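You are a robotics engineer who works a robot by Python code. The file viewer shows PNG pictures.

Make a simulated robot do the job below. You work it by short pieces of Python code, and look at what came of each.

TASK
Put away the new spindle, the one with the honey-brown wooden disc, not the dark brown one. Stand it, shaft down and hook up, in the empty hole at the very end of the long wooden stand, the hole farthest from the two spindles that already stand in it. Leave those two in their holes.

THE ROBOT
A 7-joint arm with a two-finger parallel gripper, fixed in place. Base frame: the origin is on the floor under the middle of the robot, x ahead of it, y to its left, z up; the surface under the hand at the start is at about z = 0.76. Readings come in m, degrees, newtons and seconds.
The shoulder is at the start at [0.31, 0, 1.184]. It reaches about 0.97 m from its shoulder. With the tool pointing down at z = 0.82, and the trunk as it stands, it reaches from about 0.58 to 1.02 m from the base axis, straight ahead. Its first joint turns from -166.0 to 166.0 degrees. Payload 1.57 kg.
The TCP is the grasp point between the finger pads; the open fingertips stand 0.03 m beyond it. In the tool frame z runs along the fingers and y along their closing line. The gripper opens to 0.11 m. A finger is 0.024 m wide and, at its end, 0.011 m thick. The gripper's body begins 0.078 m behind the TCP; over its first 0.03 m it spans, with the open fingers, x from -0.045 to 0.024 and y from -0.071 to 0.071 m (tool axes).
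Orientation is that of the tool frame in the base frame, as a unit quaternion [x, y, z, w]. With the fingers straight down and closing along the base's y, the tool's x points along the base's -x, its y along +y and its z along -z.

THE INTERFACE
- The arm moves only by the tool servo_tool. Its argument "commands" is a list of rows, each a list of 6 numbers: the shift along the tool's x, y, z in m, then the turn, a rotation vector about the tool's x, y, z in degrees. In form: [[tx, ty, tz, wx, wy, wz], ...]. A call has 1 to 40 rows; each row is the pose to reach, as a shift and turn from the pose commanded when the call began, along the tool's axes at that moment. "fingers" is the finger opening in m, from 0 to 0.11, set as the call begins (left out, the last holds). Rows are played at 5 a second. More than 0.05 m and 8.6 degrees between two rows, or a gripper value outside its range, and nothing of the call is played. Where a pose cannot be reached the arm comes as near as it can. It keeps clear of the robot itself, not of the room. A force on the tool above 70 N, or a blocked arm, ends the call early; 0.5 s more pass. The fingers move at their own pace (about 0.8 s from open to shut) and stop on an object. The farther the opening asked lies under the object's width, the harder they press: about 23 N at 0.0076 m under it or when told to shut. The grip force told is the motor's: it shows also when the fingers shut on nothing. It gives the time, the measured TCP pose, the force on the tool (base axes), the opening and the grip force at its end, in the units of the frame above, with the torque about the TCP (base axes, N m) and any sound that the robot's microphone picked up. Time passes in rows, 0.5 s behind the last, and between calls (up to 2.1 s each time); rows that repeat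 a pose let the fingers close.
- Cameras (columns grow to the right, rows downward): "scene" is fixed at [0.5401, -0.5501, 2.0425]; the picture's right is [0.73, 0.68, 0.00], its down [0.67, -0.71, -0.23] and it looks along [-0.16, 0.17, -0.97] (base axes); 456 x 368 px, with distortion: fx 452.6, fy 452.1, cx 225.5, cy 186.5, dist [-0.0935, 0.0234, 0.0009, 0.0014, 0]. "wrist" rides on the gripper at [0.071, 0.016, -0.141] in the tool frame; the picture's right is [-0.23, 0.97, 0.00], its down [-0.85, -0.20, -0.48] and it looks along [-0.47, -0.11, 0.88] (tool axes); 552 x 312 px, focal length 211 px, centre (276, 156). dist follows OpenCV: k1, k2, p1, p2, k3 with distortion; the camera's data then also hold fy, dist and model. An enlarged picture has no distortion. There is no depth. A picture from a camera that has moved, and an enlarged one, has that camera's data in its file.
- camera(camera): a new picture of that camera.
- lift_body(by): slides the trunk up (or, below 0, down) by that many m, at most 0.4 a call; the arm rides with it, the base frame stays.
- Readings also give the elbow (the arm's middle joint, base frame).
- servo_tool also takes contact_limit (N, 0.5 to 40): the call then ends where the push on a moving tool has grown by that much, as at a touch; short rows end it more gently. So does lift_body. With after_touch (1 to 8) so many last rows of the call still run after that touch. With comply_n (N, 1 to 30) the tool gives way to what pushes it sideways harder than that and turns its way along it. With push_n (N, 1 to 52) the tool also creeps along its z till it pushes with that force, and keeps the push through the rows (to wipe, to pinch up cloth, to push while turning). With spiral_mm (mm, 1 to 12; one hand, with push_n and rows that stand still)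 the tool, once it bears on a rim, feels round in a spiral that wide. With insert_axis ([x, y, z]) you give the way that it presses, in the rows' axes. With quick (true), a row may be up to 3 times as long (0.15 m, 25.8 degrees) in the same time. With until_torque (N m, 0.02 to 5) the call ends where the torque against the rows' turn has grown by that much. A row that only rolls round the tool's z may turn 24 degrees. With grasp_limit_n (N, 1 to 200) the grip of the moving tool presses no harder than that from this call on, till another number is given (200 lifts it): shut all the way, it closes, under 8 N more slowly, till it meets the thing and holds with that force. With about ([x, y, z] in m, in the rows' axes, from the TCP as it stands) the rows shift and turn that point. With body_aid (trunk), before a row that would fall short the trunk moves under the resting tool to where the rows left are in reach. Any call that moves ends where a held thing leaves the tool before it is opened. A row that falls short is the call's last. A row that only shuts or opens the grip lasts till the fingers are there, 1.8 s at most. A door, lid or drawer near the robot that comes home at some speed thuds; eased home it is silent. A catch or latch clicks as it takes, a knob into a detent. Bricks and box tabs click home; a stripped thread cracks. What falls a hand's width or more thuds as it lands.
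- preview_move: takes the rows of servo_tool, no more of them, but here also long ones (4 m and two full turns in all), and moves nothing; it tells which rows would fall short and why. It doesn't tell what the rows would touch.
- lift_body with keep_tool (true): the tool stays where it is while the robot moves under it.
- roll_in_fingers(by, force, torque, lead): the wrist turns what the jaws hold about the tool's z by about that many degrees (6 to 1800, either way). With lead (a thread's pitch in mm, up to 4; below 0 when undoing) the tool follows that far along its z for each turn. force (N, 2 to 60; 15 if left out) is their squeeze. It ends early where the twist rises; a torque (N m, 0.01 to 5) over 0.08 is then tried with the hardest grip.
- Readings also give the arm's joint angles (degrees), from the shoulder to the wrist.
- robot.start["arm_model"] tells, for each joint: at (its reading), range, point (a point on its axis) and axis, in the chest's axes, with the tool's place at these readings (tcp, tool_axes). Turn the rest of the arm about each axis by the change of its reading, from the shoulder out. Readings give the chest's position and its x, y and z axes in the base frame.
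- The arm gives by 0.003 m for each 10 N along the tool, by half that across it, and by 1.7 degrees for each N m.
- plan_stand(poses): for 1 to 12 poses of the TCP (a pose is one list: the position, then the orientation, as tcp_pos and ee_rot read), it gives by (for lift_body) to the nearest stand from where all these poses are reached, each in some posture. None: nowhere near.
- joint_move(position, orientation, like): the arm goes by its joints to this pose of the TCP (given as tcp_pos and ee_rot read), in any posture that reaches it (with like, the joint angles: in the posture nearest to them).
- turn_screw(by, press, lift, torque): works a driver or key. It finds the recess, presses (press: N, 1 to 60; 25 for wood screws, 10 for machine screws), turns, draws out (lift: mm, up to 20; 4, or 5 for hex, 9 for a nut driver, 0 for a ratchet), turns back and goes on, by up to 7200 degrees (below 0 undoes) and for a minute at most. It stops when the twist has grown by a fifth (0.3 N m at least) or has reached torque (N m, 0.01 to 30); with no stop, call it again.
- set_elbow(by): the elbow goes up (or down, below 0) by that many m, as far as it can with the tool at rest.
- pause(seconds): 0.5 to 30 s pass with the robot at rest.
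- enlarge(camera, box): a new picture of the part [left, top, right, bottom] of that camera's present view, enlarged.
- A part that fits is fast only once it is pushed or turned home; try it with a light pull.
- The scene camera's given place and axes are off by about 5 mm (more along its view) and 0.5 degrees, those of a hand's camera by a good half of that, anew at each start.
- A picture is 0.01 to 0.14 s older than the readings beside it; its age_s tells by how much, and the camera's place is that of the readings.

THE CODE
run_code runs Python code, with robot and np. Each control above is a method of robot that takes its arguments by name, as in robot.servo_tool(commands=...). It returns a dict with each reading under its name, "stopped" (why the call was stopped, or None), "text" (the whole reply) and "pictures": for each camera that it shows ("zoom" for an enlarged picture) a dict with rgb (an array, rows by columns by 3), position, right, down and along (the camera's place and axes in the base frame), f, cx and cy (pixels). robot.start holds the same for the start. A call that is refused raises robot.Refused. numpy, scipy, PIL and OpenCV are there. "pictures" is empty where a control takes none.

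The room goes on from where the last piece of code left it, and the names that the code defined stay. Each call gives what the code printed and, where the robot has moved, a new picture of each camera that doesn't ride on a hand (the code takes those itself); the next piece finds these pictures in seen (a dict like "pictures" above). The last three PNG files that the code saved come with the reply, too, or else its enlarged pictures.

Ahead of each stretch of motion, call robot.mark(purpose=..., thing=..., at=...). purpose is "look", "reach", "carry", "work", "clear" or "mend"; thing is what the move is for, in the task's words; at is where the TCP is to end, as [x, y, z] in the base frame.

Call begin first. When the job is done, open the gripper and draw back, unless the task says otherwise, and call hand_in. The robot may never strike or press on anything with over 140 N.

Request:
begin()

```text
The code runs in /workdir/runs/start0.
clock: 0.0
tcp_pos: [0.2512, -0.3416, 1.0312]
ee_rot: [0.0, 1.0, 0.001, 0.001]
contact_force: [0.5, -0.3, -0.4]
moment: [0.0, -0.04, -0.01]
opening: 0.11
gripper_force: 0.1
joint angles: [-23.4, -83.7, 110.9, 133.2, 99.9, -109.5, -22.9]
elbow: [-0.0239, -0.1849, 1.1578]
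trunk travel left (down, up): [-0.359, 0.251]
chest position: [0.3094, 0.0002, 1.1832]
chest axes: [[1.0, 0.0002, 0.0], [-0.0002, 1.0, 0.0005], [0.0, -0.0005, 1.0]]
at 0 s; pictures: scene
```

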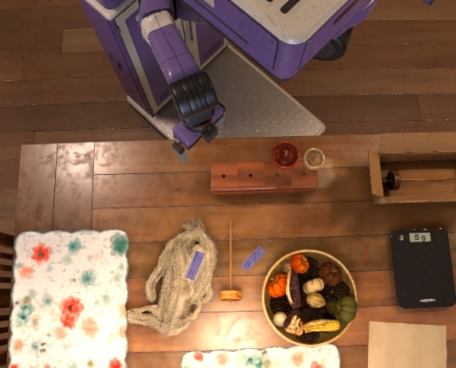

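```python
print(robot.start.keys())
print(robot.start['text'])
p=robot.start['pictures']['scene']
print({k:v for k,v in p.items() if k!='rgb'})
print(robot.start['arm_model'])
from PIL import Image
r1=robot.enlarge(camera='scene',box=[195,125,345,225])
r2=robot.enlarge(camera='scene',box=[170,205,300,315])
r3=robot.camera(camera='wrist')
for i,r in enumerate([r1,r2,r3]):
    for k,v in r['pictures'].items():
        print(k,v['rgb'].shape,{a:b for a,b in v.items() if a!='rgb'})
        Image.fromarray(v['rgb']).save(f'a{i}.png')
```

```text
dict_keys(['stopped', 'text', 'clock', 'tcp_pos', 'ee_rot', 'contact_force', 'moment', 'opening', 'gripper_force', 'joint angles', 'elbow', 'trunk travel left (down, up)', 'chest position', 'chest axes', 'pictures', 'arm_model'])
clock: 0.0
tcp_pos: [0.2512, -0.3416, 1.0312]
ee_rot: [0.0, 1.0, 0.001, 0.001]
contact_force: [0.5, -0.3, -0.4]
moment: [0.0, -0.04, -0.01]
opening: 0.11
gripper_force: 0.1
joint angles: [-23.4, -83.7, 110.9, 133.2, 99.9, -109.5, -22.9]
elbow: [-0.0239, -0.1849, 1.1578]
trunk travel left (down, up): [-0.359, 0.251]
chest position: [0.3094, 0.0002, 1.1832]
chest axes: [[1.0, 0.0002, 0.0], [-0.0002, 1.0, 0.0005], [0.0, -0.0005, 1.0]]
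{'position': array([ 0.5401, -0.5501,  2.0425]), 'right': array([0.7291, 0.6844, 0.    ]), 'down': array([ 0.6654, -0.7089, -0.2339]), 'along': array([-0.1601,  0.1706, -0.9723]), 'f': 452.6, 'cx': 225.5, 'cy': 186.5, 'fy': 452.1, 'dist': array([-0.0935,  0.0234,  0.0009,  0.0014,  0.    ]), 'model': 'radial', 'age_s': 0.075}
{'at': [-23.38, -83.65, 110.94, 133.22, 99.93, -109.53, -22.87], 'range': [[-164.0, 164.0], [-84.0, 124.0], [-147.0, 147.0], [2.0, 147.0], [-164.0, 164.0], [-115.0, 115.0], [-172.0, 172.0]], 'point': [[0.0, 0.0006, 0.1008], [0.0, 0.0006, 0.0008], [-0.1044, -0.0446, -0.0119], [-0.3354, -0.1831, -0.0278], [-0.2579, -0.2564, 0.0146], [-0.0581, -0.3406, 0.0916], [-0.0581, -0.3407, 0.0216]], 'axis': [[0.0, -0.0005, -1.0], [0.3968, -0.9179, 0.0004], [-0.9123, -0.3944, -0.1104], [-0.2366, 0.2875, 0.9281], [0.8683, -0.366, 0.3347], [-0.3886, -0.9214, 0.0005], [0.0002, -0.0006, -1.0]], 'slides': [False, False, False, False, False, False, False], 'tcp': [-0.0581, -0.3408, -0.1514], 'tool_axes': [[-1.0, 0.0, -0.0002], [0.0, 1.0, -0.0006], [0.0002, -0.0006, -1.0]]}
zoom (373, 456, 3) {'position': array([ 0.5401, -0.5501,  2.0425]), 'right': array([0.7291, 0.6844, 0.    ]), 'down': array([ 0.6654, -0.7089, -0.2339]), 'along': array([-0.1601,  0.1706, -0.9723]), 'f': 1367.6, 'cx': 92.3, 'cy': 221.4, 'age_s': 0.075}
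zoom (373, 456, 3) {'position': array([ 0.5401, -0.5501,  2.0425]), 'right': array([0.7291, 0.6844, 0.    ]), 'down': array([ 0.6654, -0.7089, -0.2339]), 'along': array([-0.1601,  0.1706, -0.9723]), 'f': 1515.1, 'cx': 195.9, 'cy': -62.1, 'age_s': 0.075}
wrist (312, 552, 3) {'position': array([ 0.1808, -0.3264,  1.1712]), 'right': array([2.256e-01, 9.742e-01, 5.000e-04]), 'down': array([ 0.8552, -0.1983,  0.4788]), 'along': array([ 0.4665, -0.1075, -0.8779]), 'f': 210.9, 'cx': 276.0, 'cy': 156.0, 'age_s': 0.077}
at 0 s; pictures: a0.png, a1.png, a2.png
```

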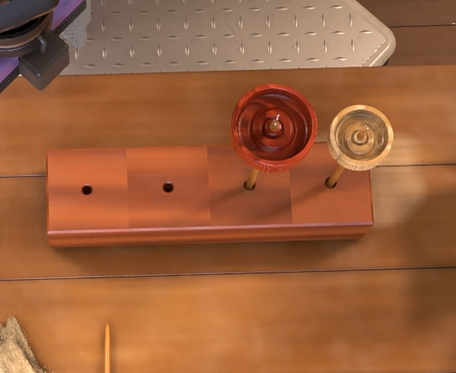

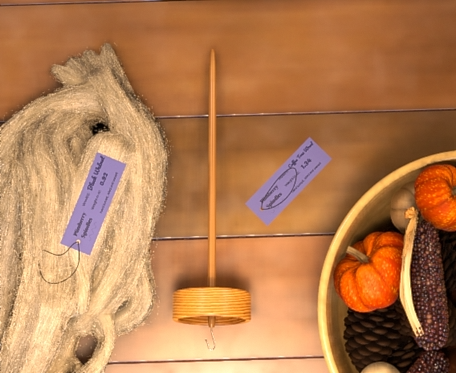

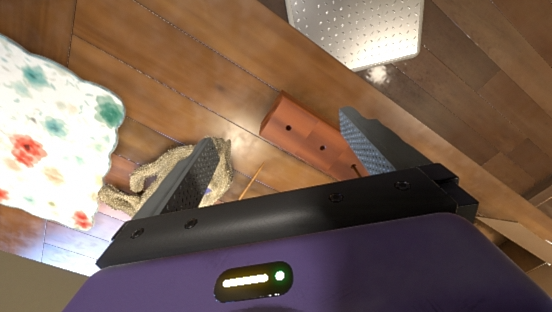

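```python
import cv2
from scipy.spatial.transform import Rotation as R
np.set_printoptions(precision=4,suppress=True)
def Z(cam,box,name=None,scale=2):
    r=robot.enlarge(camera=cam,box=box)
    v=r['pictures']['zoom']
    if name:
        im=Image.fromarray(v['rgb']); im=im.resize((im.width*scale,im.height*scale),Image.BICUBIC); im.save(name)
    return v
def ray(p,u,v):
    if 'dist' in p:
        K=np.array([[p['f'],0,p['cx']],[0,p.get('fy',p['f']),p['cy']],[0,0,1]])
        x,y=cv2.undistortPoints(np.array([[[u,v]]],float),K,np.array(p['dist']))[0,0]
    else:
        x=(u-p['cx'])/p['f'];y=(v-p['cy'])/p['f']
    d=x*np.array(p['right'])+y*np.array(p['down'])+np.array(p['along'])
    return np.array(p['position']),d/np.linalg.norm(d)
def atz(p,u,v,z):
    o,d=ray(p,u,v); return o+d*(z-o[2])/d[2]
def tri(rs):
    A=np.zeros((3,3));b=np.zeros(3)
    for o,d in rs:
        M=np.eye(3)-np.outer(d,d);A+=M;b+=M@o
    x=np.linalg.solve(A,b)
    return x,[np.linalg.norm((np.eye(3)-np.outer(d,d))@(x-o)) for o,d in rs]
def proj(p,X):
    d=np.array(X)-p['position']; z=d@p['along']
    return np.array([p['cx']+p['f']*(d@p['right'])/z,p['cy']+p['f']*(d@p['down'])/z])
s1=Z('scene',[203,145,279,207],'b0.png')
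s2=Z('scene',[260,135,336,197],'b1.png')
w1=Z('wrist',[230,85,370,205],'b2.png')
for v in (s1,s2,w1): print(v['rgb'].shape,v['f'],v['cx'],v['cy'])
A0=r1['pictures']['zoom'];A1=r2['pictures']['zoom'];W0=r3['pictures']['wrist']
```

```text
(373, 456, 3) 2710.9 135.0 249.4
(373, 456, 3) 2693.0 -205.2 309.1
(312, 552, 3) 548.4 213.6 184.6
at 0 s; pictures: b0.png, b1.png, b2.png
```

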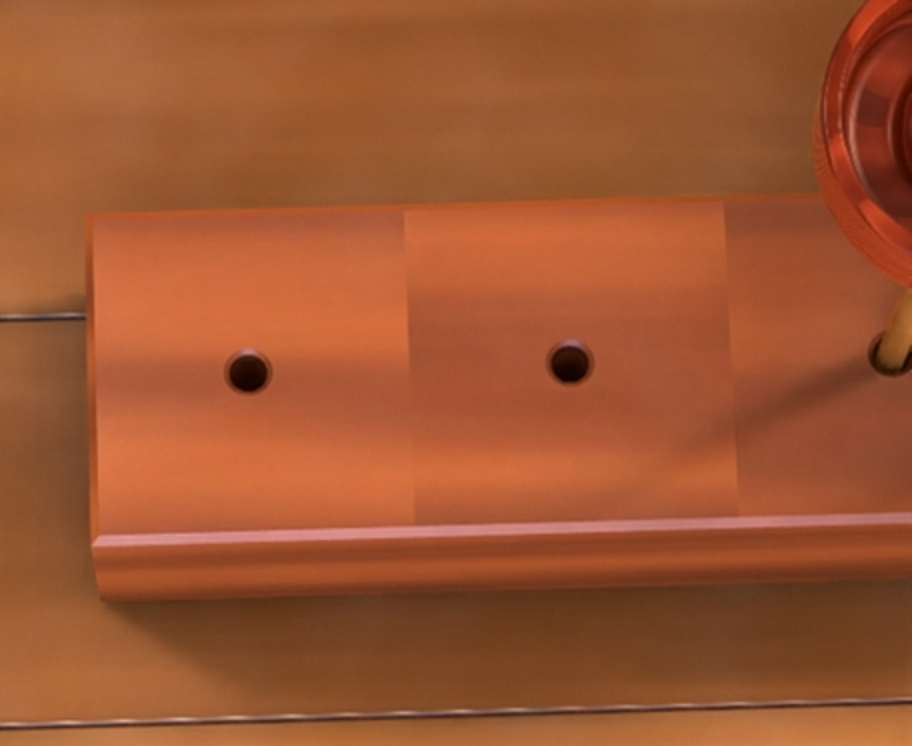

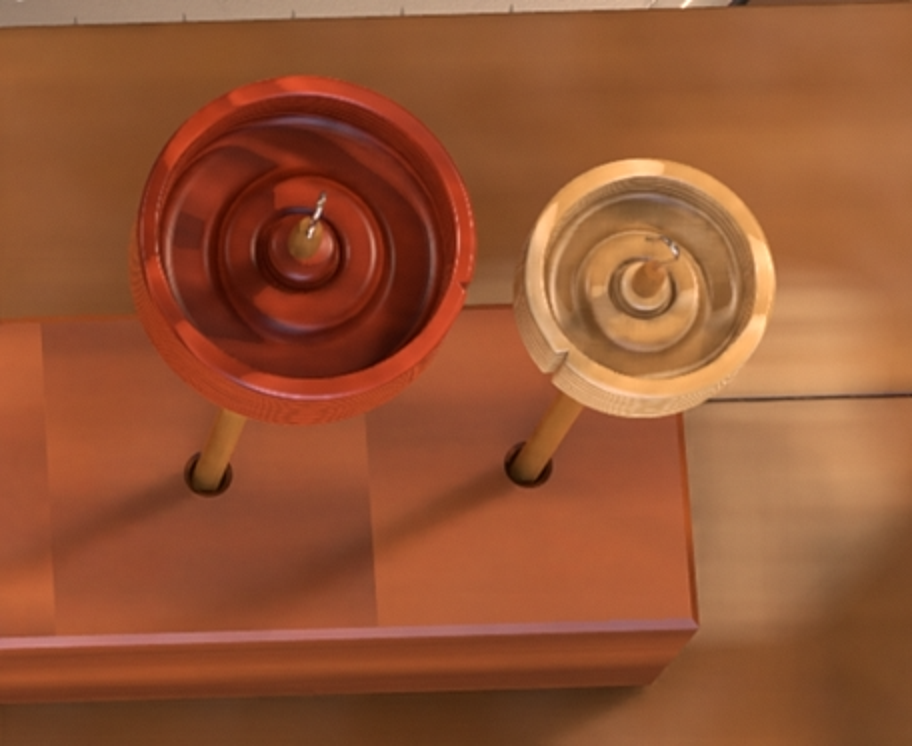

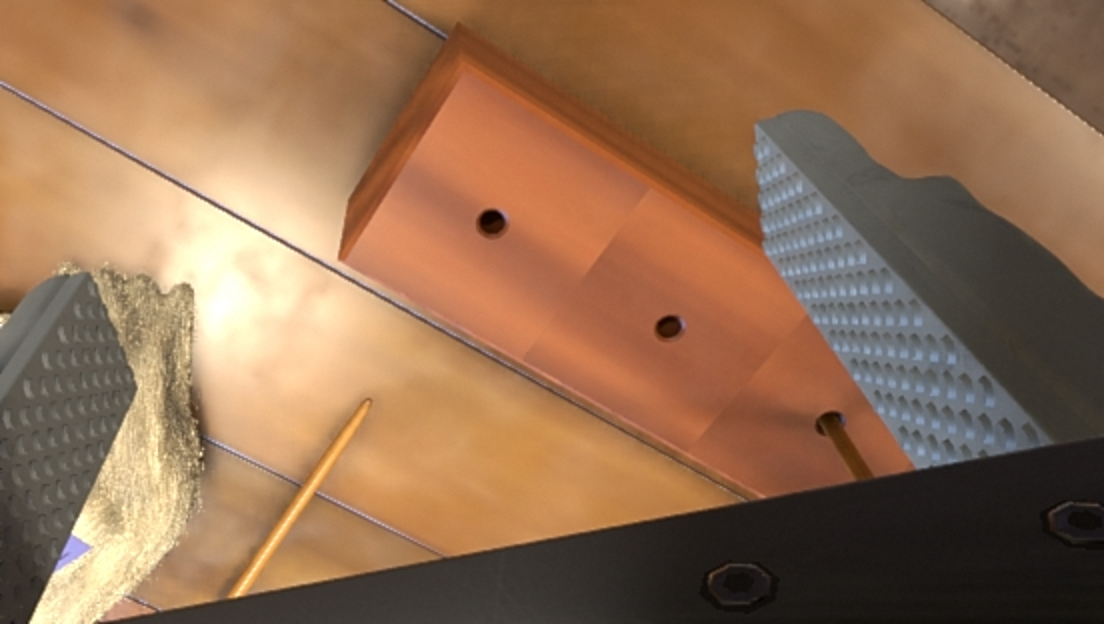

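```python
def px(u,v,s=2): return ((u+0.5)/s-0.5,(v+0.5)/s-0.5)
print('hole1',tri([ray(s1,*px(248,371)),ray(w1,*px(492,223))]))
print('hole2',tri([ray(s1,*px(570,362)),ray(w1,*px(669,327))]))
print('hole3',tri([ray(s2,*px(208,474)),ray(w1,*px(830,424))]))
print('tip',tri([ray(A1,212.5,48),ray(w1,*px(368,400))]))
print('corner',tri([ray(s1,*px(93,545)),ray(w1,*px(340,259))]))
print('bottom corner',atz(s1,*px(100,600),0.76),atz(w1,*px(458,22),0.76))
s3=Z('scene',[194,250,270,312],'b0.png')
s4=Z('scene',[194,208,270,270],'b1.png')
s5=Z('scene',[340,130,456,225],'b2.png')
```

```text
hole1 (array([ 0.3141, -0.3274,  0.8356]), [np.float64(0.008075968574293452), np.float64(0.008075968574293465)])
hole2 (array([ 0.3674, -0.2743,  0.8288]), [np.float64(0.008384273322227968), np.float64(0.0083842733222279)])
hole3 (array([ 0.4215, -0.2208,  0.8258]), [np.float64(0.008176479610995243), np.float64(0.008176479610995236)])
tip (array([ 0.4037, -0.3953,  0.7749]), [np.float64(0.008141987274094029), np.float64(0.008141987274093994)])
corner (array([ 0.3157, -0.3802,  0.8355]), [np.float64(0.007148178057382761), np.float64(0.007148178057382748)])
bottom corner [ 0.316  -0.3716  0.76  ] [ 0.2613 -0.3335  0.76  ]
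at 0 s; pictures: b0.png, b1.png, b2.png
```

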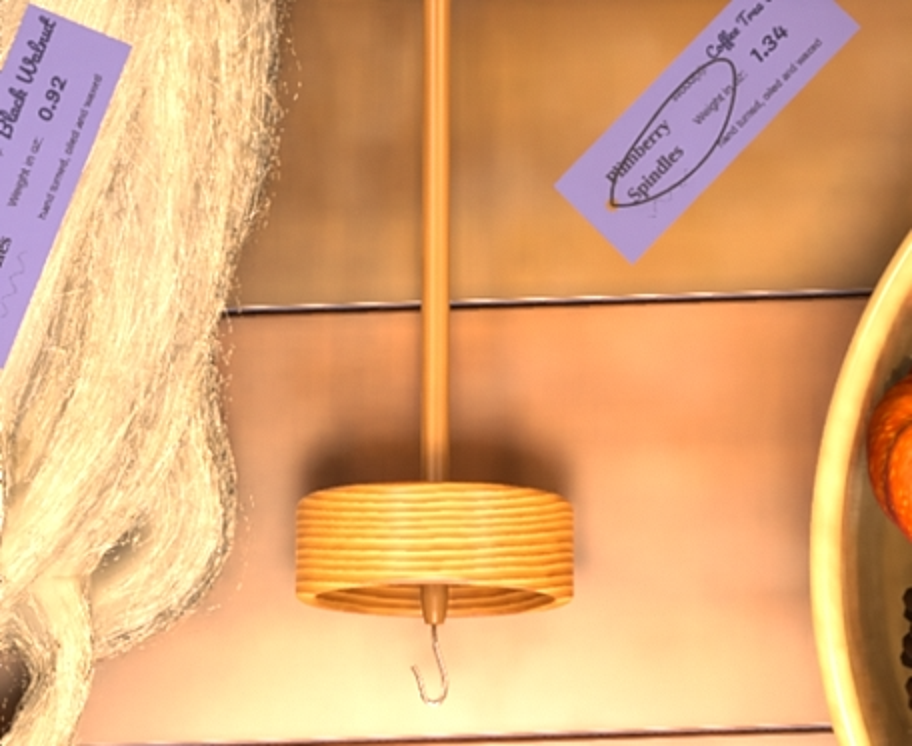

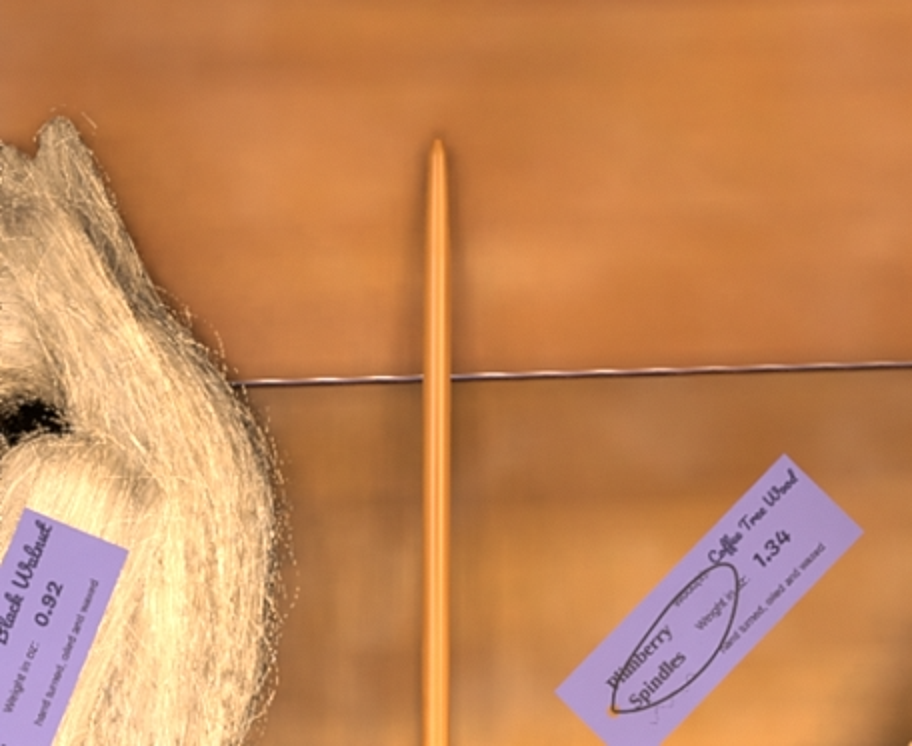

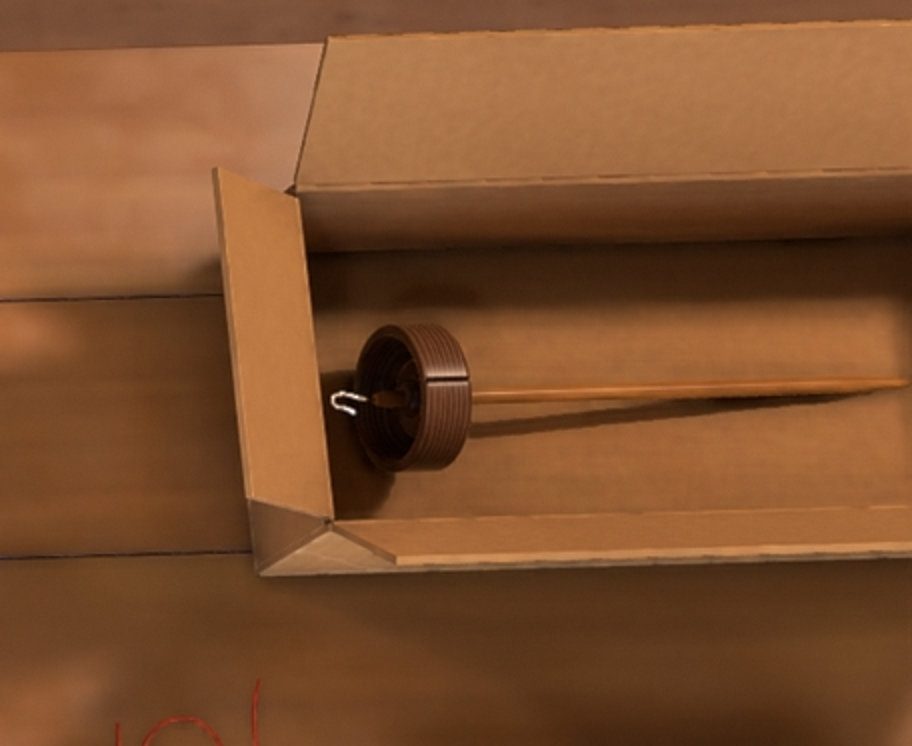

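```python
for z in (0.762,0.77):
    print('tip',atz(s4,*px(438,139),z),atz(w1,*px(368,400),z))
for z in (0.79,):
    L1=atz(s3,*px(297,505),z);R1=atz(s3,*px(574,507),z);L2=atz(s3,*px(296,597),z);R2=atz(s3,*px(574,599),z)
    print(L1,R1,L2,R2,np.linalg.norm(L1-R1),np.linalg.norm(L1-L2))
    print('shaft dia',np.linalg.norm(atz(s3,*px(422,400),z)-atz(s3,*px(449,400),z)))
    print('shaft top',atz(s3,*px(433,624),z+.004),'hook',atz(s3,*px(433,704),z+.007))
for z in (0.81,0.82,0.83):
    print(z,'hole',atz(s1,*px(248,371),z),atz(w1,*px(492,223),z),'h2',atz(s1,*px(570,362),z),atz(w1,*px(669,327),z))
print('hole dia', np.linalg.norm(atz(s1,*px(229,371),.82)-atz(s1,*px(267,371),.82)),np.linalg.norm(atz(s1,*px(224,371),.82)-atz(s1,*px(272,371),.82)))
s6=Z('scene',[160,100,236,165],'b0.png')
w2=Z('wrist',[100,90,440,280],'b1.png')
s7=Z('scene',[0,0,456,368],'b2.png')
```

```text
tip [ 0.4063 -0.3868  0.762 ] [ 0.4069 -0.405   0.762 ]
tip [ 0.4072 -0.3878  0.77  ] [ 0.4025 -0.4034  0.77  ]
[ 0.5216 -0.5577  0.79  ] [ 0.5679 -0.515   0.79  ] [ 0.5354 -0.5726  0.79  ] [ 0.5816 -0.5299  0.79  ] 0.06296764223537477 0.020283188886120015
shaft dia 0.006165338681631271
shaft top [ 0.562  -0.5557  0.794 ] hook [ 0.5738 -0.5684  0.797 ]
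0.81 hole [ 0.3121 -0.3148  0.81  ] [ 0.3209 -0.3356  0.81  ] h2 [ 0.3658 -0.2614  0.81  ] [ 0.3754 -0.2802  0.81  ]
0.82 hole [ 0.3139 -0.3168  0.82  ] [ 0.317  -0.3353  0.82  ] h2 [ 0.3672 -0.2637  0.82  ] [ 0.37   -0.2815  0.82  ]
0.83 hole [ 0.3158 -0.3187  0.83  ] [ 0.3131 -0.335   0.83  ] h2 [ 0.3686 -0.2661  0.83  ] [ 0.3646 -0.2828  0.83  ]
hole dia 0.008862696823995767 0.01119498546188949
at 0 s; pictures: b0.png, b1.png, b2.png
```

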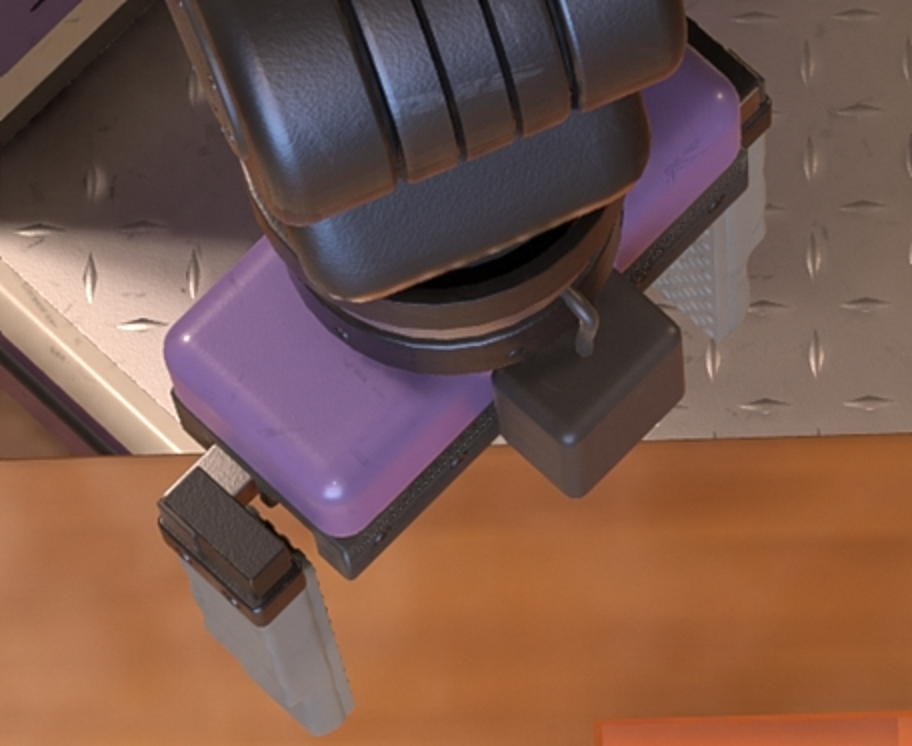

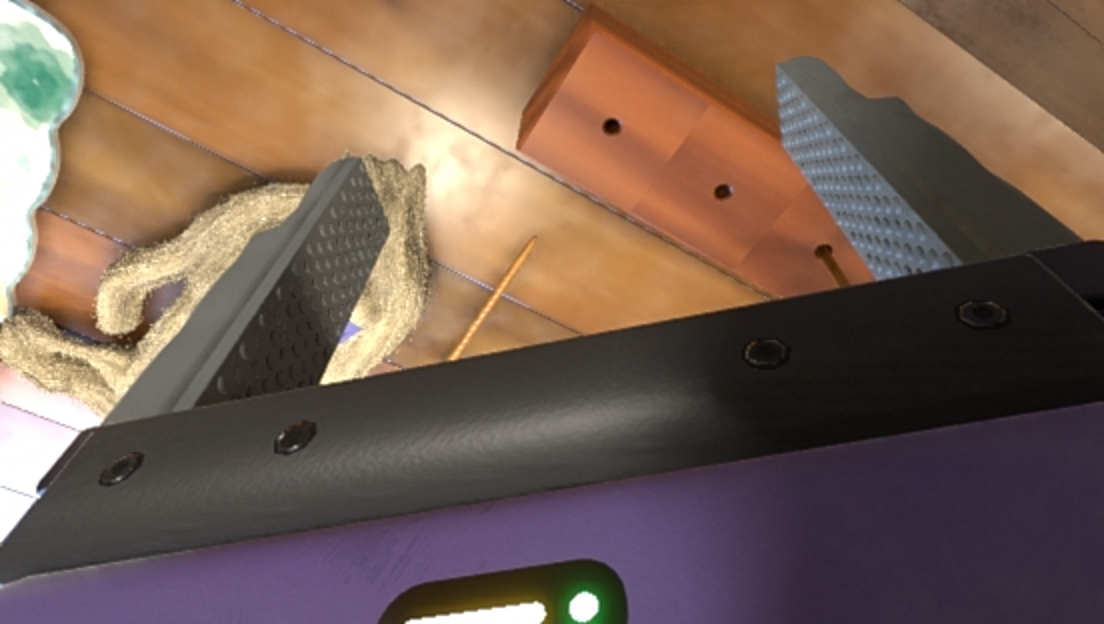

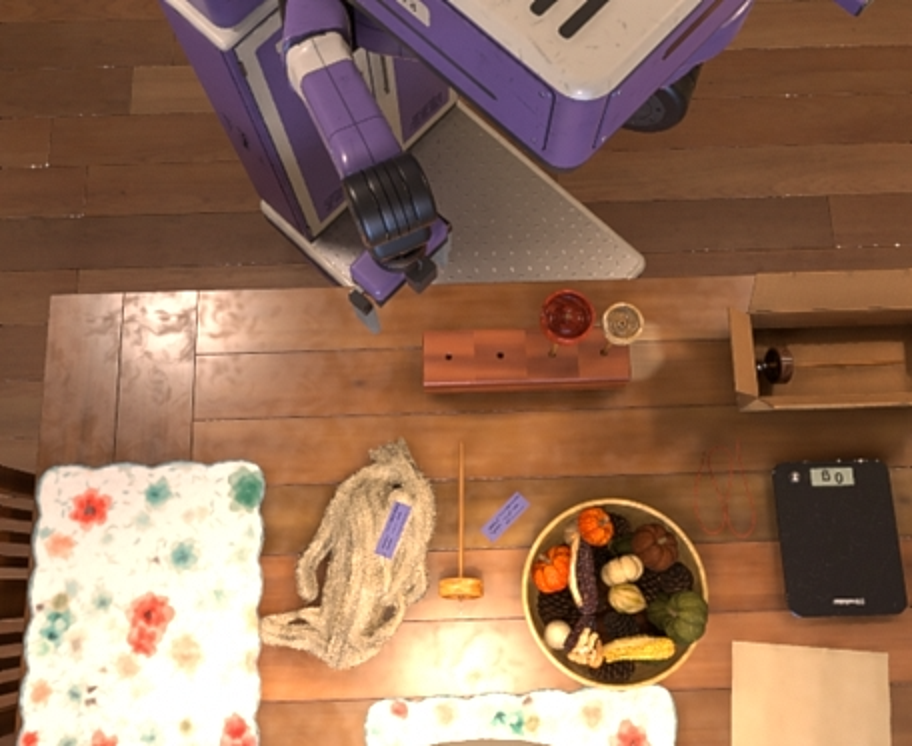

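```python
def height(p,top,bot,z0=0.76):
    b=atz(p,*px(*bot),z0); x,res=tri([ray(p,*px(*top)),(b,np.array([0,0,1.]))]); return b,x,res
print(height(s1,(92,548),(100,600)))
print(height(s2,(698,630),(650,685)))
print(height(w1,(464,58),(458,22)))
cur=dict(p=np.array(robot.start['tcp_pos']),R=R.from_quat(robot.start['ee_rot']))
def rows_for(poses,p0=None,R0=None):
    p0=cur['p'] if p0 is None else p0; R0=cur['R'] if R0 is None else R0
    return [list(map(float,np.r_[R0.inv().apply(p-p0),np.degrees((R0.inv()*Rr).as_rotvec())])) for p,Rr in poses]
def frame(x,z):
    z=np.array(z,float);z/=np.linalg.norm(z);x=np.array(x,float);x-=z*(x@z);x/=np.linalg.norm(x)
    return R.from_matrix(np.c_[x,np.cross(z,x),z])
u=np.array([0.679,-0.734,0]);
tilt=np.radians(8.4)
a=u*np.cos(tilt)+np.array([0,0,np.sin(tilt)])
tip0=np.array([0.406,-0.401,0.762])
G=tip0+a*0.175; print(G)
Rg=frame(-u,[0,0,-1])
pg=G+[0,0,0.008]
H=np.array([0.316,-0.332,0.82])
for yaw in (-47,-30,-15,0,20,45):
    h=np.array([np.cos(np.radians(yaw)),np.sin(np.radians(yaw)),0])
    zt=h*np.cos(tilt)-np.array([0,0,np.sin(tilt)])
    Rp=frame([0,0,-1],zt)
    poses=[(pg+[0,0,0.1],Rg),(pg,Rg),(pg+[0,0,0.12],Rg),(H+[0,0,0.21],Rp),(H+[0,0,0.12],Rp),(H+[0,0,0.12]-zt*0.08,Rp)]
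    r=robot.preview_move(commands=rows_for(poses))
    print(yaw,r['text'])
```

```text
(array([ 0.316 , -0.3716,  0.76  ]), array([ 0.3159, -0.3717,  0.816 ]), [np.float64(7.367095974033724e-05), np.float64(7.367095974044988e-05)])
(array([ 0.529 , -0.1601,  0.76  ]), array([ 0.5291, -0.1601,  0.8182]), [np.float64(5.1645893192061665e-05), np.float64(5.164589319195985e-05)])
(array([ 0.2613, -0.3335,  0.76  ]), array([ 0.2613, -0.3332,  0.8175]), [np.float64(0.00024264791461903922), np.float64(0.00024264791461900252)])
[ 0.5236 -0.5281  0.7876]
-47 would fall short: row 4, 5, 6 (row 4: joint 4 at its end (1 is at the shoulder); short by 0.122 m and 33.0 degrees; another posture of the arm reaches the last pose; with body_aid the robot looks for a place from which the rows are in reach)
-30 every row is in reach
-15 every row is in reach
0 every row is in reach
20 every row is in reach
45 every row is in reach
at 0 s; pictures: scene
```

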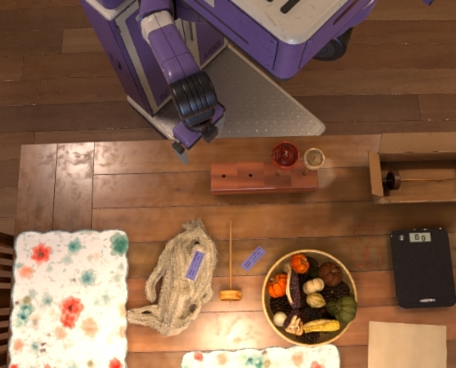

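```python
am=robot.start['arm_model']
q0=np.array(am['at']);rng=np.array(am['range']);PT=np.array(am['point']);AX=np.array(am['axis']);AX/=np.linalg.norm(AX,axis=1)[:,None]
chest=np.array(robot.start['chest position'])
def fk(q):
    Rm=np.eye(3);t=np.zeros(3);pts=[];axs=[]
    for i in range(7):
        pts.append(Rm@PT[i]+t+chest);axs.append(Rm@AX[i])
        Ri=R.from_rotvec(AX[i]*np.radians(q[i]-q0[i])).as_matrix()
        t=t+Rm@(PT[i]-Ri@PT[i]);Rm=Rm@Ri
    return Rm@np.array(am['tcp'])+t+chest,R.from_matrix(Rm@np.array(am['tool_axes']).T),np.array(pts),np.array(axs)
def ik(q,p,Rr,n=30):
    q=q.copy()
    for _ in range(n):
        pp,RR,pts,axs=fk(q)
        e=np.r_[p-pp,0.3*(Rr*RR.inv()).as_rotvec()]
        J=np.array([np.r_[np.cross(axs[i],pp-pts[i]),0.3*axs[i]] for i in range(7)]).T
        Ji=J.T@np.linalg.inv(J@J.T+1e-5*np.eye(6))
        mid=rng.mean(1);hw=(rng[:,1]-rng[:,0])/2
        g=-((q-mid)/hw)**7*0.005
        q=np.clip(q+np.degrees(Ji@e+(np.eye(7)-Ji@J)@g),rng[:,0],rng[:,1])
    return q,np.linalg.norm(e)
from scipy.spatial.transform import Slerp
def interp(A,B,n):
    s=Slerp([0,1],R.concatenate([A[1],B[1]]))
    return [(A[0]+(B[0]-A[0])*t,s(t)) for t in np.linspace(0,1,n+1)[1:]]
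for yaw in (-30,-15,0,20):
    h=np.array([np.cos(np.radians(yaw)),np.sin(np.radians(yaw)),0])
    zt=h*np.cos(tilt)-np.array([0,0,np.sin(tilt)])
    Rp=frame([0,0,-1],zt)
    poses=[(cur['p'],cur['R']),(pg+[0,0,0.1],Rg),(pg,Rg),(pg+[0,0,0.12],Rg),(H+[0,0,0.21],Rp),(H+[0,0,0.12],Rp),(H+[0,0,0.12]-zt*0.09,Rp)]
    q=q0.copy();print('yaw',yaw)
    for A,B in zip(poses[:-1],poses[1:]):
        for P in interp(A,B,10): q,e=ik(q,*P)
        f=fk(q);print(q.round(0),round(e,4),'elbow',f[2][3].round(2),'wrist',f[2][5].round(2))
```

```text
yaw -30
[-72. -76.  99.  88.  75. -99.  24.] 0.0 elbow [ 0.23 -0.36  1.1 ] wrist [ 0.52 -0.53  1.14]
[-72. -68.  95.  83.  67. -92.  21.] 0.0 elbow [ 0.23 -0.35  1.04] wrist [ 0.52 -0.53  1.04]
[ -72.  -76.  102.   88.   75. -102.   24.] 0.0 elbow [ 0.23 -0.36  1.1 ] wrist [ 0.52 -0.53  1.16]
[ 27. -32.  91. 141. 104. -71. -40.] 0.0 elbow [0.11 0.06 0.86] wrist [ 0.11 -0.21  1.07]
[ 44. -30.  70. 133. 102. -72. -57.] 0.0 elbow [0.16 0.1  0.85] wrist [ 0.11 -0.21  0.98]
[ 47. -36.  79. 129. 115. -80. -62.] 0.0 elbow [0.13 0.14 0.87] wrist [ 0.03 -0.17  0.99]
yaw -15
[-72. -76.  99.  88.  75. -99.  24.] 0.0 elbow [ 0.23 -0.36  1.1 ] wrist [ 0.52 -0.53  1.14]
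[-72. -68.  95.  83.  67. -92.  21.] 0.0 elbow [ 0.23 -0.35  1.04] wrist [ 0.52 -0.53  1.04]
[ -72.  -76.  102.   88.   75. -102.   24.] 0.0 elbow [ 0.23 -0.36  1.1 ] wrist [ 0.52 -0.53  1.16]
[ 11. -32. 105. 131. 115. -82. -47.] 0.0 elbow [0.1  0.01 0.87] wrist [ 0.08 -0.27  1.07]
[ 25. -27.  87. 124. 109. -87. -61.] 0.0 elbow [0.14 0.04 0.84] wrist [ 0.08 -0.27  0.98]
[ 25. -37.  94. 117. 121. -90. -66.] 0.0 elbow [0.08 0.06 0.88] wrist [-0.   -0.25  0.99]
yaw 0
[-72. -76.  99.  88.  75. -99.  24.] 0.0 elbow [ 0.23 -0.36  1.1 ] wrist [ 0.52 -0.53  1.14]
[-72. -68.  95.  83.  67. -92.  21.] 0.0 elbow [ 0.23 -0.35  1.04] wrist [ 0.52 -0.53  1.04]
[ -72.  -76.  102.   88.   75. -102.   24.] 0.0 elbow [ 0.23 -0.36  1.1 ] wrist [ 0.52 -0.53  1.16]
[ -2. -36. 112. 121. 123. -91. -53.] 0.0 elbow [ 0.07 -0.04  0.88] wrist [ 0.08 -0.33  1.07]
[  7. -33.  97. 114. 118. -93. -66.] 0.0 elbow [ 0.09 -0.01  0.87] wrist [ 0.08 -0.33  0.98]
[  7. -44. 100. 104. 129. -96. -74.] 0.0 elbow [ 0.04 -0.    0.91] wrist [-0.01 -0.33  0.99]
yaw 20
[-72. -76.  99.  88.  75. -99.  24.] 0.0 elbow [ 0.23 -0.36  1.1 ] wrist [ 0.52 -0.53  1.14]
[-72. -68.  95.  83.  67. -92.  21.] 0.0 elbow [ 0.23 -0.35  1.04] wrist [ 0.52 -0.53  1.04]
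[ -72.  -76.  102.   88.   75. -102.   24.] 0.0 elbow [ 0.23 -0.36  1.1 ] wrist [ 0.52 -0.53  1.16]
[ -16.  -43.  115.  108.  133. -102.  -61.] 0.0 elbow [ 0.06 -0.11  0.92] wrist [ 0.09 -0.41  1.07]
[ -10.  -43.  100.  102.  129. -101.  -76.] 0.0 elbow [ 0.05 -0.08  0.91] wrist [ 0.09 -0.41  0.98]
[ -13.  -55.  100.   88.  137. -106.  -85.] 0.0 elbow [ 0.01 -0.1   0.97] wrist [ 0.01 -0.44  0.99]
at 0 s; pictures: none, as the robot has not moved
```

```python
def ease(n):
    t=np.linspace(0,1,n+1)[1:]; return t*t*(3-2*t)
log=[]
def play(poses,**kw):
    r=robot.servo_tool(commands=rows_for(poses),**kw)
    if r['stopped'] is None:
        cur['p'],cur['R']=poses[-1][0].copy(),poses[-1][1]
    else:
        cur['p'],cur['R']=np.array(r['tcp_pos']),R.from_quat(r['ee_rot'])
    log.append(r);print(r['text']);return r
def line(p,Rr,n):
    s=Slerp([0,1],R.concatenate([cur['R'],Rr]))
    return [(cur['p']+(p-cur['p'])*t,s(t)) for t in ease(n)]
pre=pg+[0,0,0.075]
s=Slerp([0,1],R.concatenate([cur['R'],Rg]))
P0=cur['p'];P1=np.array([pre[0]-0.03,pre[1]+0.02,1.0])
poses=[((1-t)**2*P0+2*t*(1-t)*P1+t*t*pre,s(t)) for t in ease(15)]
print(max(np.linalg.norm(b[0]-a_[0]) for a_,b in zip(poses[:-1],poses[1:])))
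robot.mark(purpose='reach',thing='the new spindle with the honey-brown wooden disc',at=[float(x) for x in pg])
r=play(poses,fingers=0.045)
W1=robot.camera(camera='wrist')['pictures']['wrist']
Image.fromarray(W1['rgb']).resize((1104,624),Image.BICUBIC).save('b0.png')
w3=Z('wrist',[170,60,382,200],'b1.png')
s8=Z('scene',[180,215,290,325],'b2.png')
```

```text
0.041495263262523875
clock: 4.0
tcp_pos: [0.5228, -0.5282, 0.8727]
ee_rot: [0.402, 0.916, 0.002, -0.002]
contact_force: [0.0, 1.1, -0.5]
moment: [0.0, -0.03, -0.02]
opening: 0.0447
gripper_force: 0.0
joint angles: [-71.4, -73.6, 98.8, 87.6, 73.2, -97.8, 24.0]
elbow: [0.2305, -0.3605, 1.0843]
joints allow a turn about the tool's z of: [150.0, -190.0]
trunk travel left (down, up): [-0.359, 0.251]
chest position: [0.3098, -0.0019, 1.1838]
chest axes: [[1.0, 0.0, -0.0003], [0.0, 1.0, 0.001], [0.0003, -0.001, 1.0]]
at 4 s; pictures: scene, b0.png, b1.png, b2.png
```

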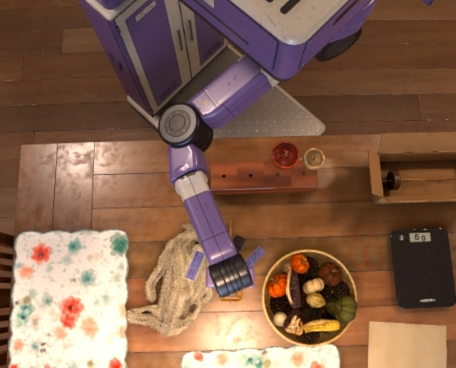

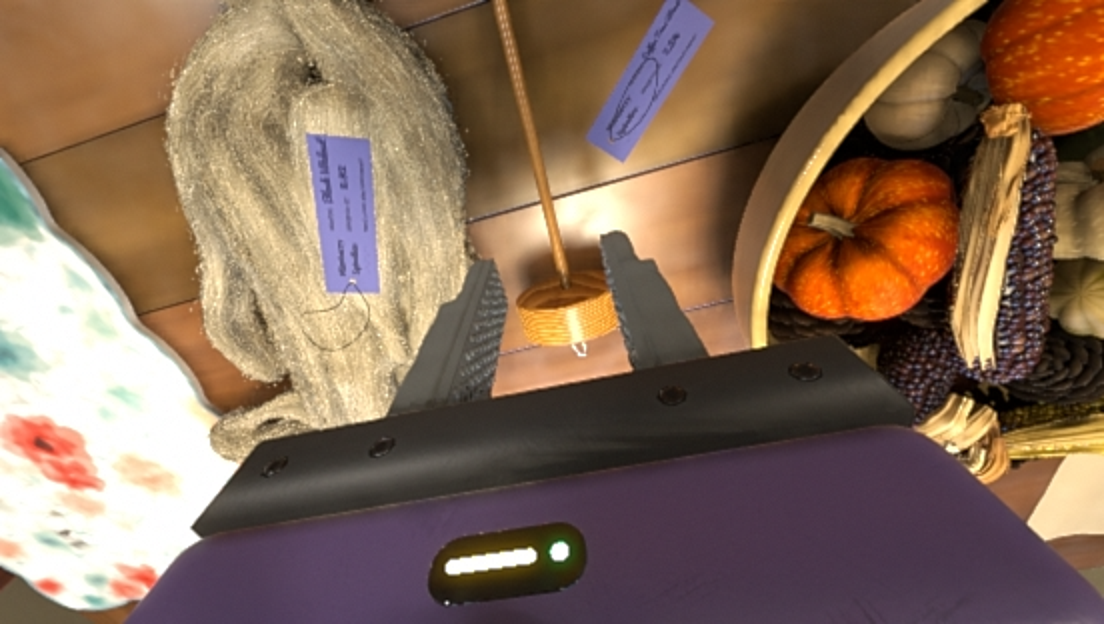

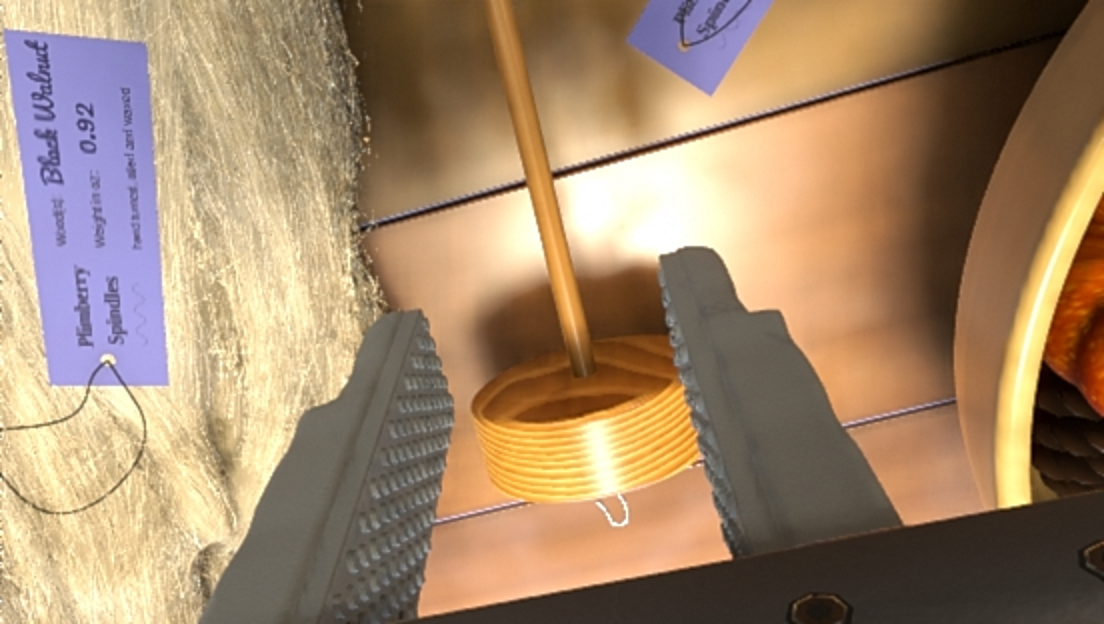

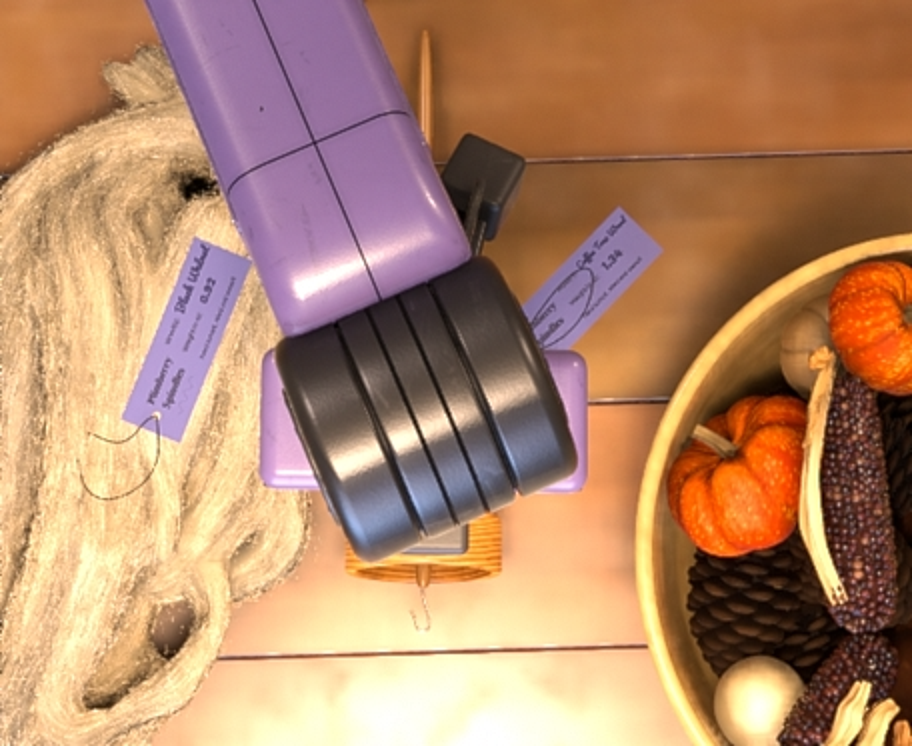

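```python
tcp=np.array(r['tcp_pos']);Rt=R.from_quat(r['ee_rot'])
def T(x): return Rt.inv().apply(x-tcp)
for z in (0.756,0.76,0.764):
    c1=atz(w3,*px(712,95),z);c2=atz(w3,*px(627,40),z);c3=atz(W1,*px(715,23),z)
    print(z,c1,c2,c3,np.linalg.norm(c1-c3),np.linalg.norm(c1-c2))
    n=np.array([0.707,-0.707,0])
    print(' planks',atz(W1,*px(450,12),z)@n,atz(w3,*px(600,163),z)@n,atz(w3,*px(480,513),z)@n)
d1=atz(s3,*px(634,262),.76);d2=atz(s3,*px(554,186),.76);d3=atz(s3,*px(860,28),.76)
print(d1,d2,d3,np.linalg.norm(d1-d3),np.linalg.norm(d1-d2))
print(' planks',atz(s4,*px(350,381),.76)@n,atz(s3,*px(500,304),.76)@n,atz(s3,*px(300,741),.76)@n)
print('shaft')
for (p_,uv,z) in ((w3,(583,372),0.7905),(w3,(540,180),0.7855),(w3,(498,3),0.781),(W1,(501,3),0.773)):
    x=atz(p_,*px(*uv),z);print(x,T(x))
x=atz(w3,*px(471,405),0.79);print('whorl left',x,T(x))
# finger tips in tool frame
for uv in ((421,310),(659,256)):
    o,d=ray(w3,*px(*uv));o=T(o);d=Rt.inv().apply(d);print('ft',o+d*(0.03-o[2])/d[2])
print('cam in tool',T(w3['position']))
```

```text
0.756 [ 0.5441 -0.4789  0.756 ] [ 0.5179 -0.4785  0.756 ] [ 0.5462 -0.4004  0.756 ] 0.07853302839347862 0.02624056174574022
 planks 0.6293047326395738 0.7324280306215091 0.8309913834254733
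0.76 [ 0.5433 -0.4787  0.76  ] [ 0.5174 -0.4783  0.76  ] [ 0.5453 -0.4014  0.76  ] 0.07730786414397031 0.025831192607741253
 planks 0.6299973311943387 0.7315118413762438 0.8285375443704738
0.764 [ 0.5424 -0.4785  0.764 ] [ 0.517  -0.4781  0.764 ] [ 0.5444 -0.4024  0.764 ] 0.07608269989446208 0.02542182346974218
 planks 0.6306899297491035 0.7305956521309785 0.8260837053154741
[ 0.5408 -0.4632  0.76  ] [ 0.5151 -0.4632  0.76  ] [ 0.5429 -0.3862  0.76  ] 0.07707077132654284 0.025694688514698936
 planks 0.617629537882439 0.718515774555878 0.8158749657716683
shaft
[ 0.546  -0.5506  0.7905] [-0.0326  0.0018  0.082 ]
[ 0.5127 -0.5138  0.7855] [0.017  0.0021 0.0873]
[ 0.4857 -0.4848  0.781 ] [0.0566 0.0018 0.092 ]
[ 0.4513 -0.4474  0.773 ] [0.1074 0.0018 0.1003]
whorl left [ 0.5251 -0.5737  0.79  ] [-0.0355 -0.0292  0.0825]
ft [ 0.0116 -0.022   0.03  ]
ft [0.0118 0.0244 0.03  ]
cam in tool [ 0.0709  0.0177 -0.1393]
at 4 s; pictures: none, as the robot has not moved
```

```python
pg2=np.array([0.5243,-0.5284,0.7945])
r=play(line(pg2,Rg,6))
if r['stopped'] is None and np.linalg.norm(r['contact_force'])<5:
    r=play([(pg2,Rg)]*2,fingers=0.0)
W2=robot.camera(camera='wrist')['pictures']['wrist']
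Image.fromarray(W2['rgb']).resize((1104,624),Image.BICUBIC).save('b0.png')
s9=Z('scene',[194,208,270,270],'b1.png')
```

```text
clock: 5.5
tcp_pos: [0.5249, -0.5294, 0.7959]
ee_rot: [0.402, 0.916, 0.002, -0.003]
contact_force: [-0.1, -0.1, 0.4]
moment: [0.0, 0.0, 0.0]
opening: 0.0447
gripper_force: 0.0
joint angles: [-71.8, -68.3, 94.1, 83.5, 68.1, -91.5, 21.6]
elbow: [0.2372, -0.3507, 1.0447]
joints allow a turn about the tool's z of: [170.0, -190.0]
trunk travel left (down, up): [-0.359, 0.251]
chest position: [0.3099, -0.0019, 1.1838]
chest axes: [[1.0, 0.0, -0.0003], [0.0, 1.0, 0.001], [0.0003, -0.001, 1.0]]
clock: 6.5
tcp_pos: [0.5252, -0.529, 0.796]
ee_rot: [0.402, 0.916, -0.002, -0.001]
contact_force: [0.6, 0.1, -0.1]
mean force: [-0.01, -0.12, -0.19]
moment: [0.04, 0.04, -0.02]
opening: 0.0054
gripper_force: 23.0
joint angles: [-71.6, -68.3, 93.9, 84.0, 67.8, -91.4, 21.9]
elbow: [0.2317, -0.3478, 1.0465]
joints allow a turn about the tool's z of: [170.0, -190.0]
trunk travel left (down, up): [-0.359, 0.251]
chest position: [0.3099, -0.0019, 1.1838]
chest axes: [[1.0, 0.0, -0.0003], [0.0, 1.0, 0.001], [0.0003, -0.001, 1.0]]
at 7 s; pictures: scene, b0.png, b1.png
```

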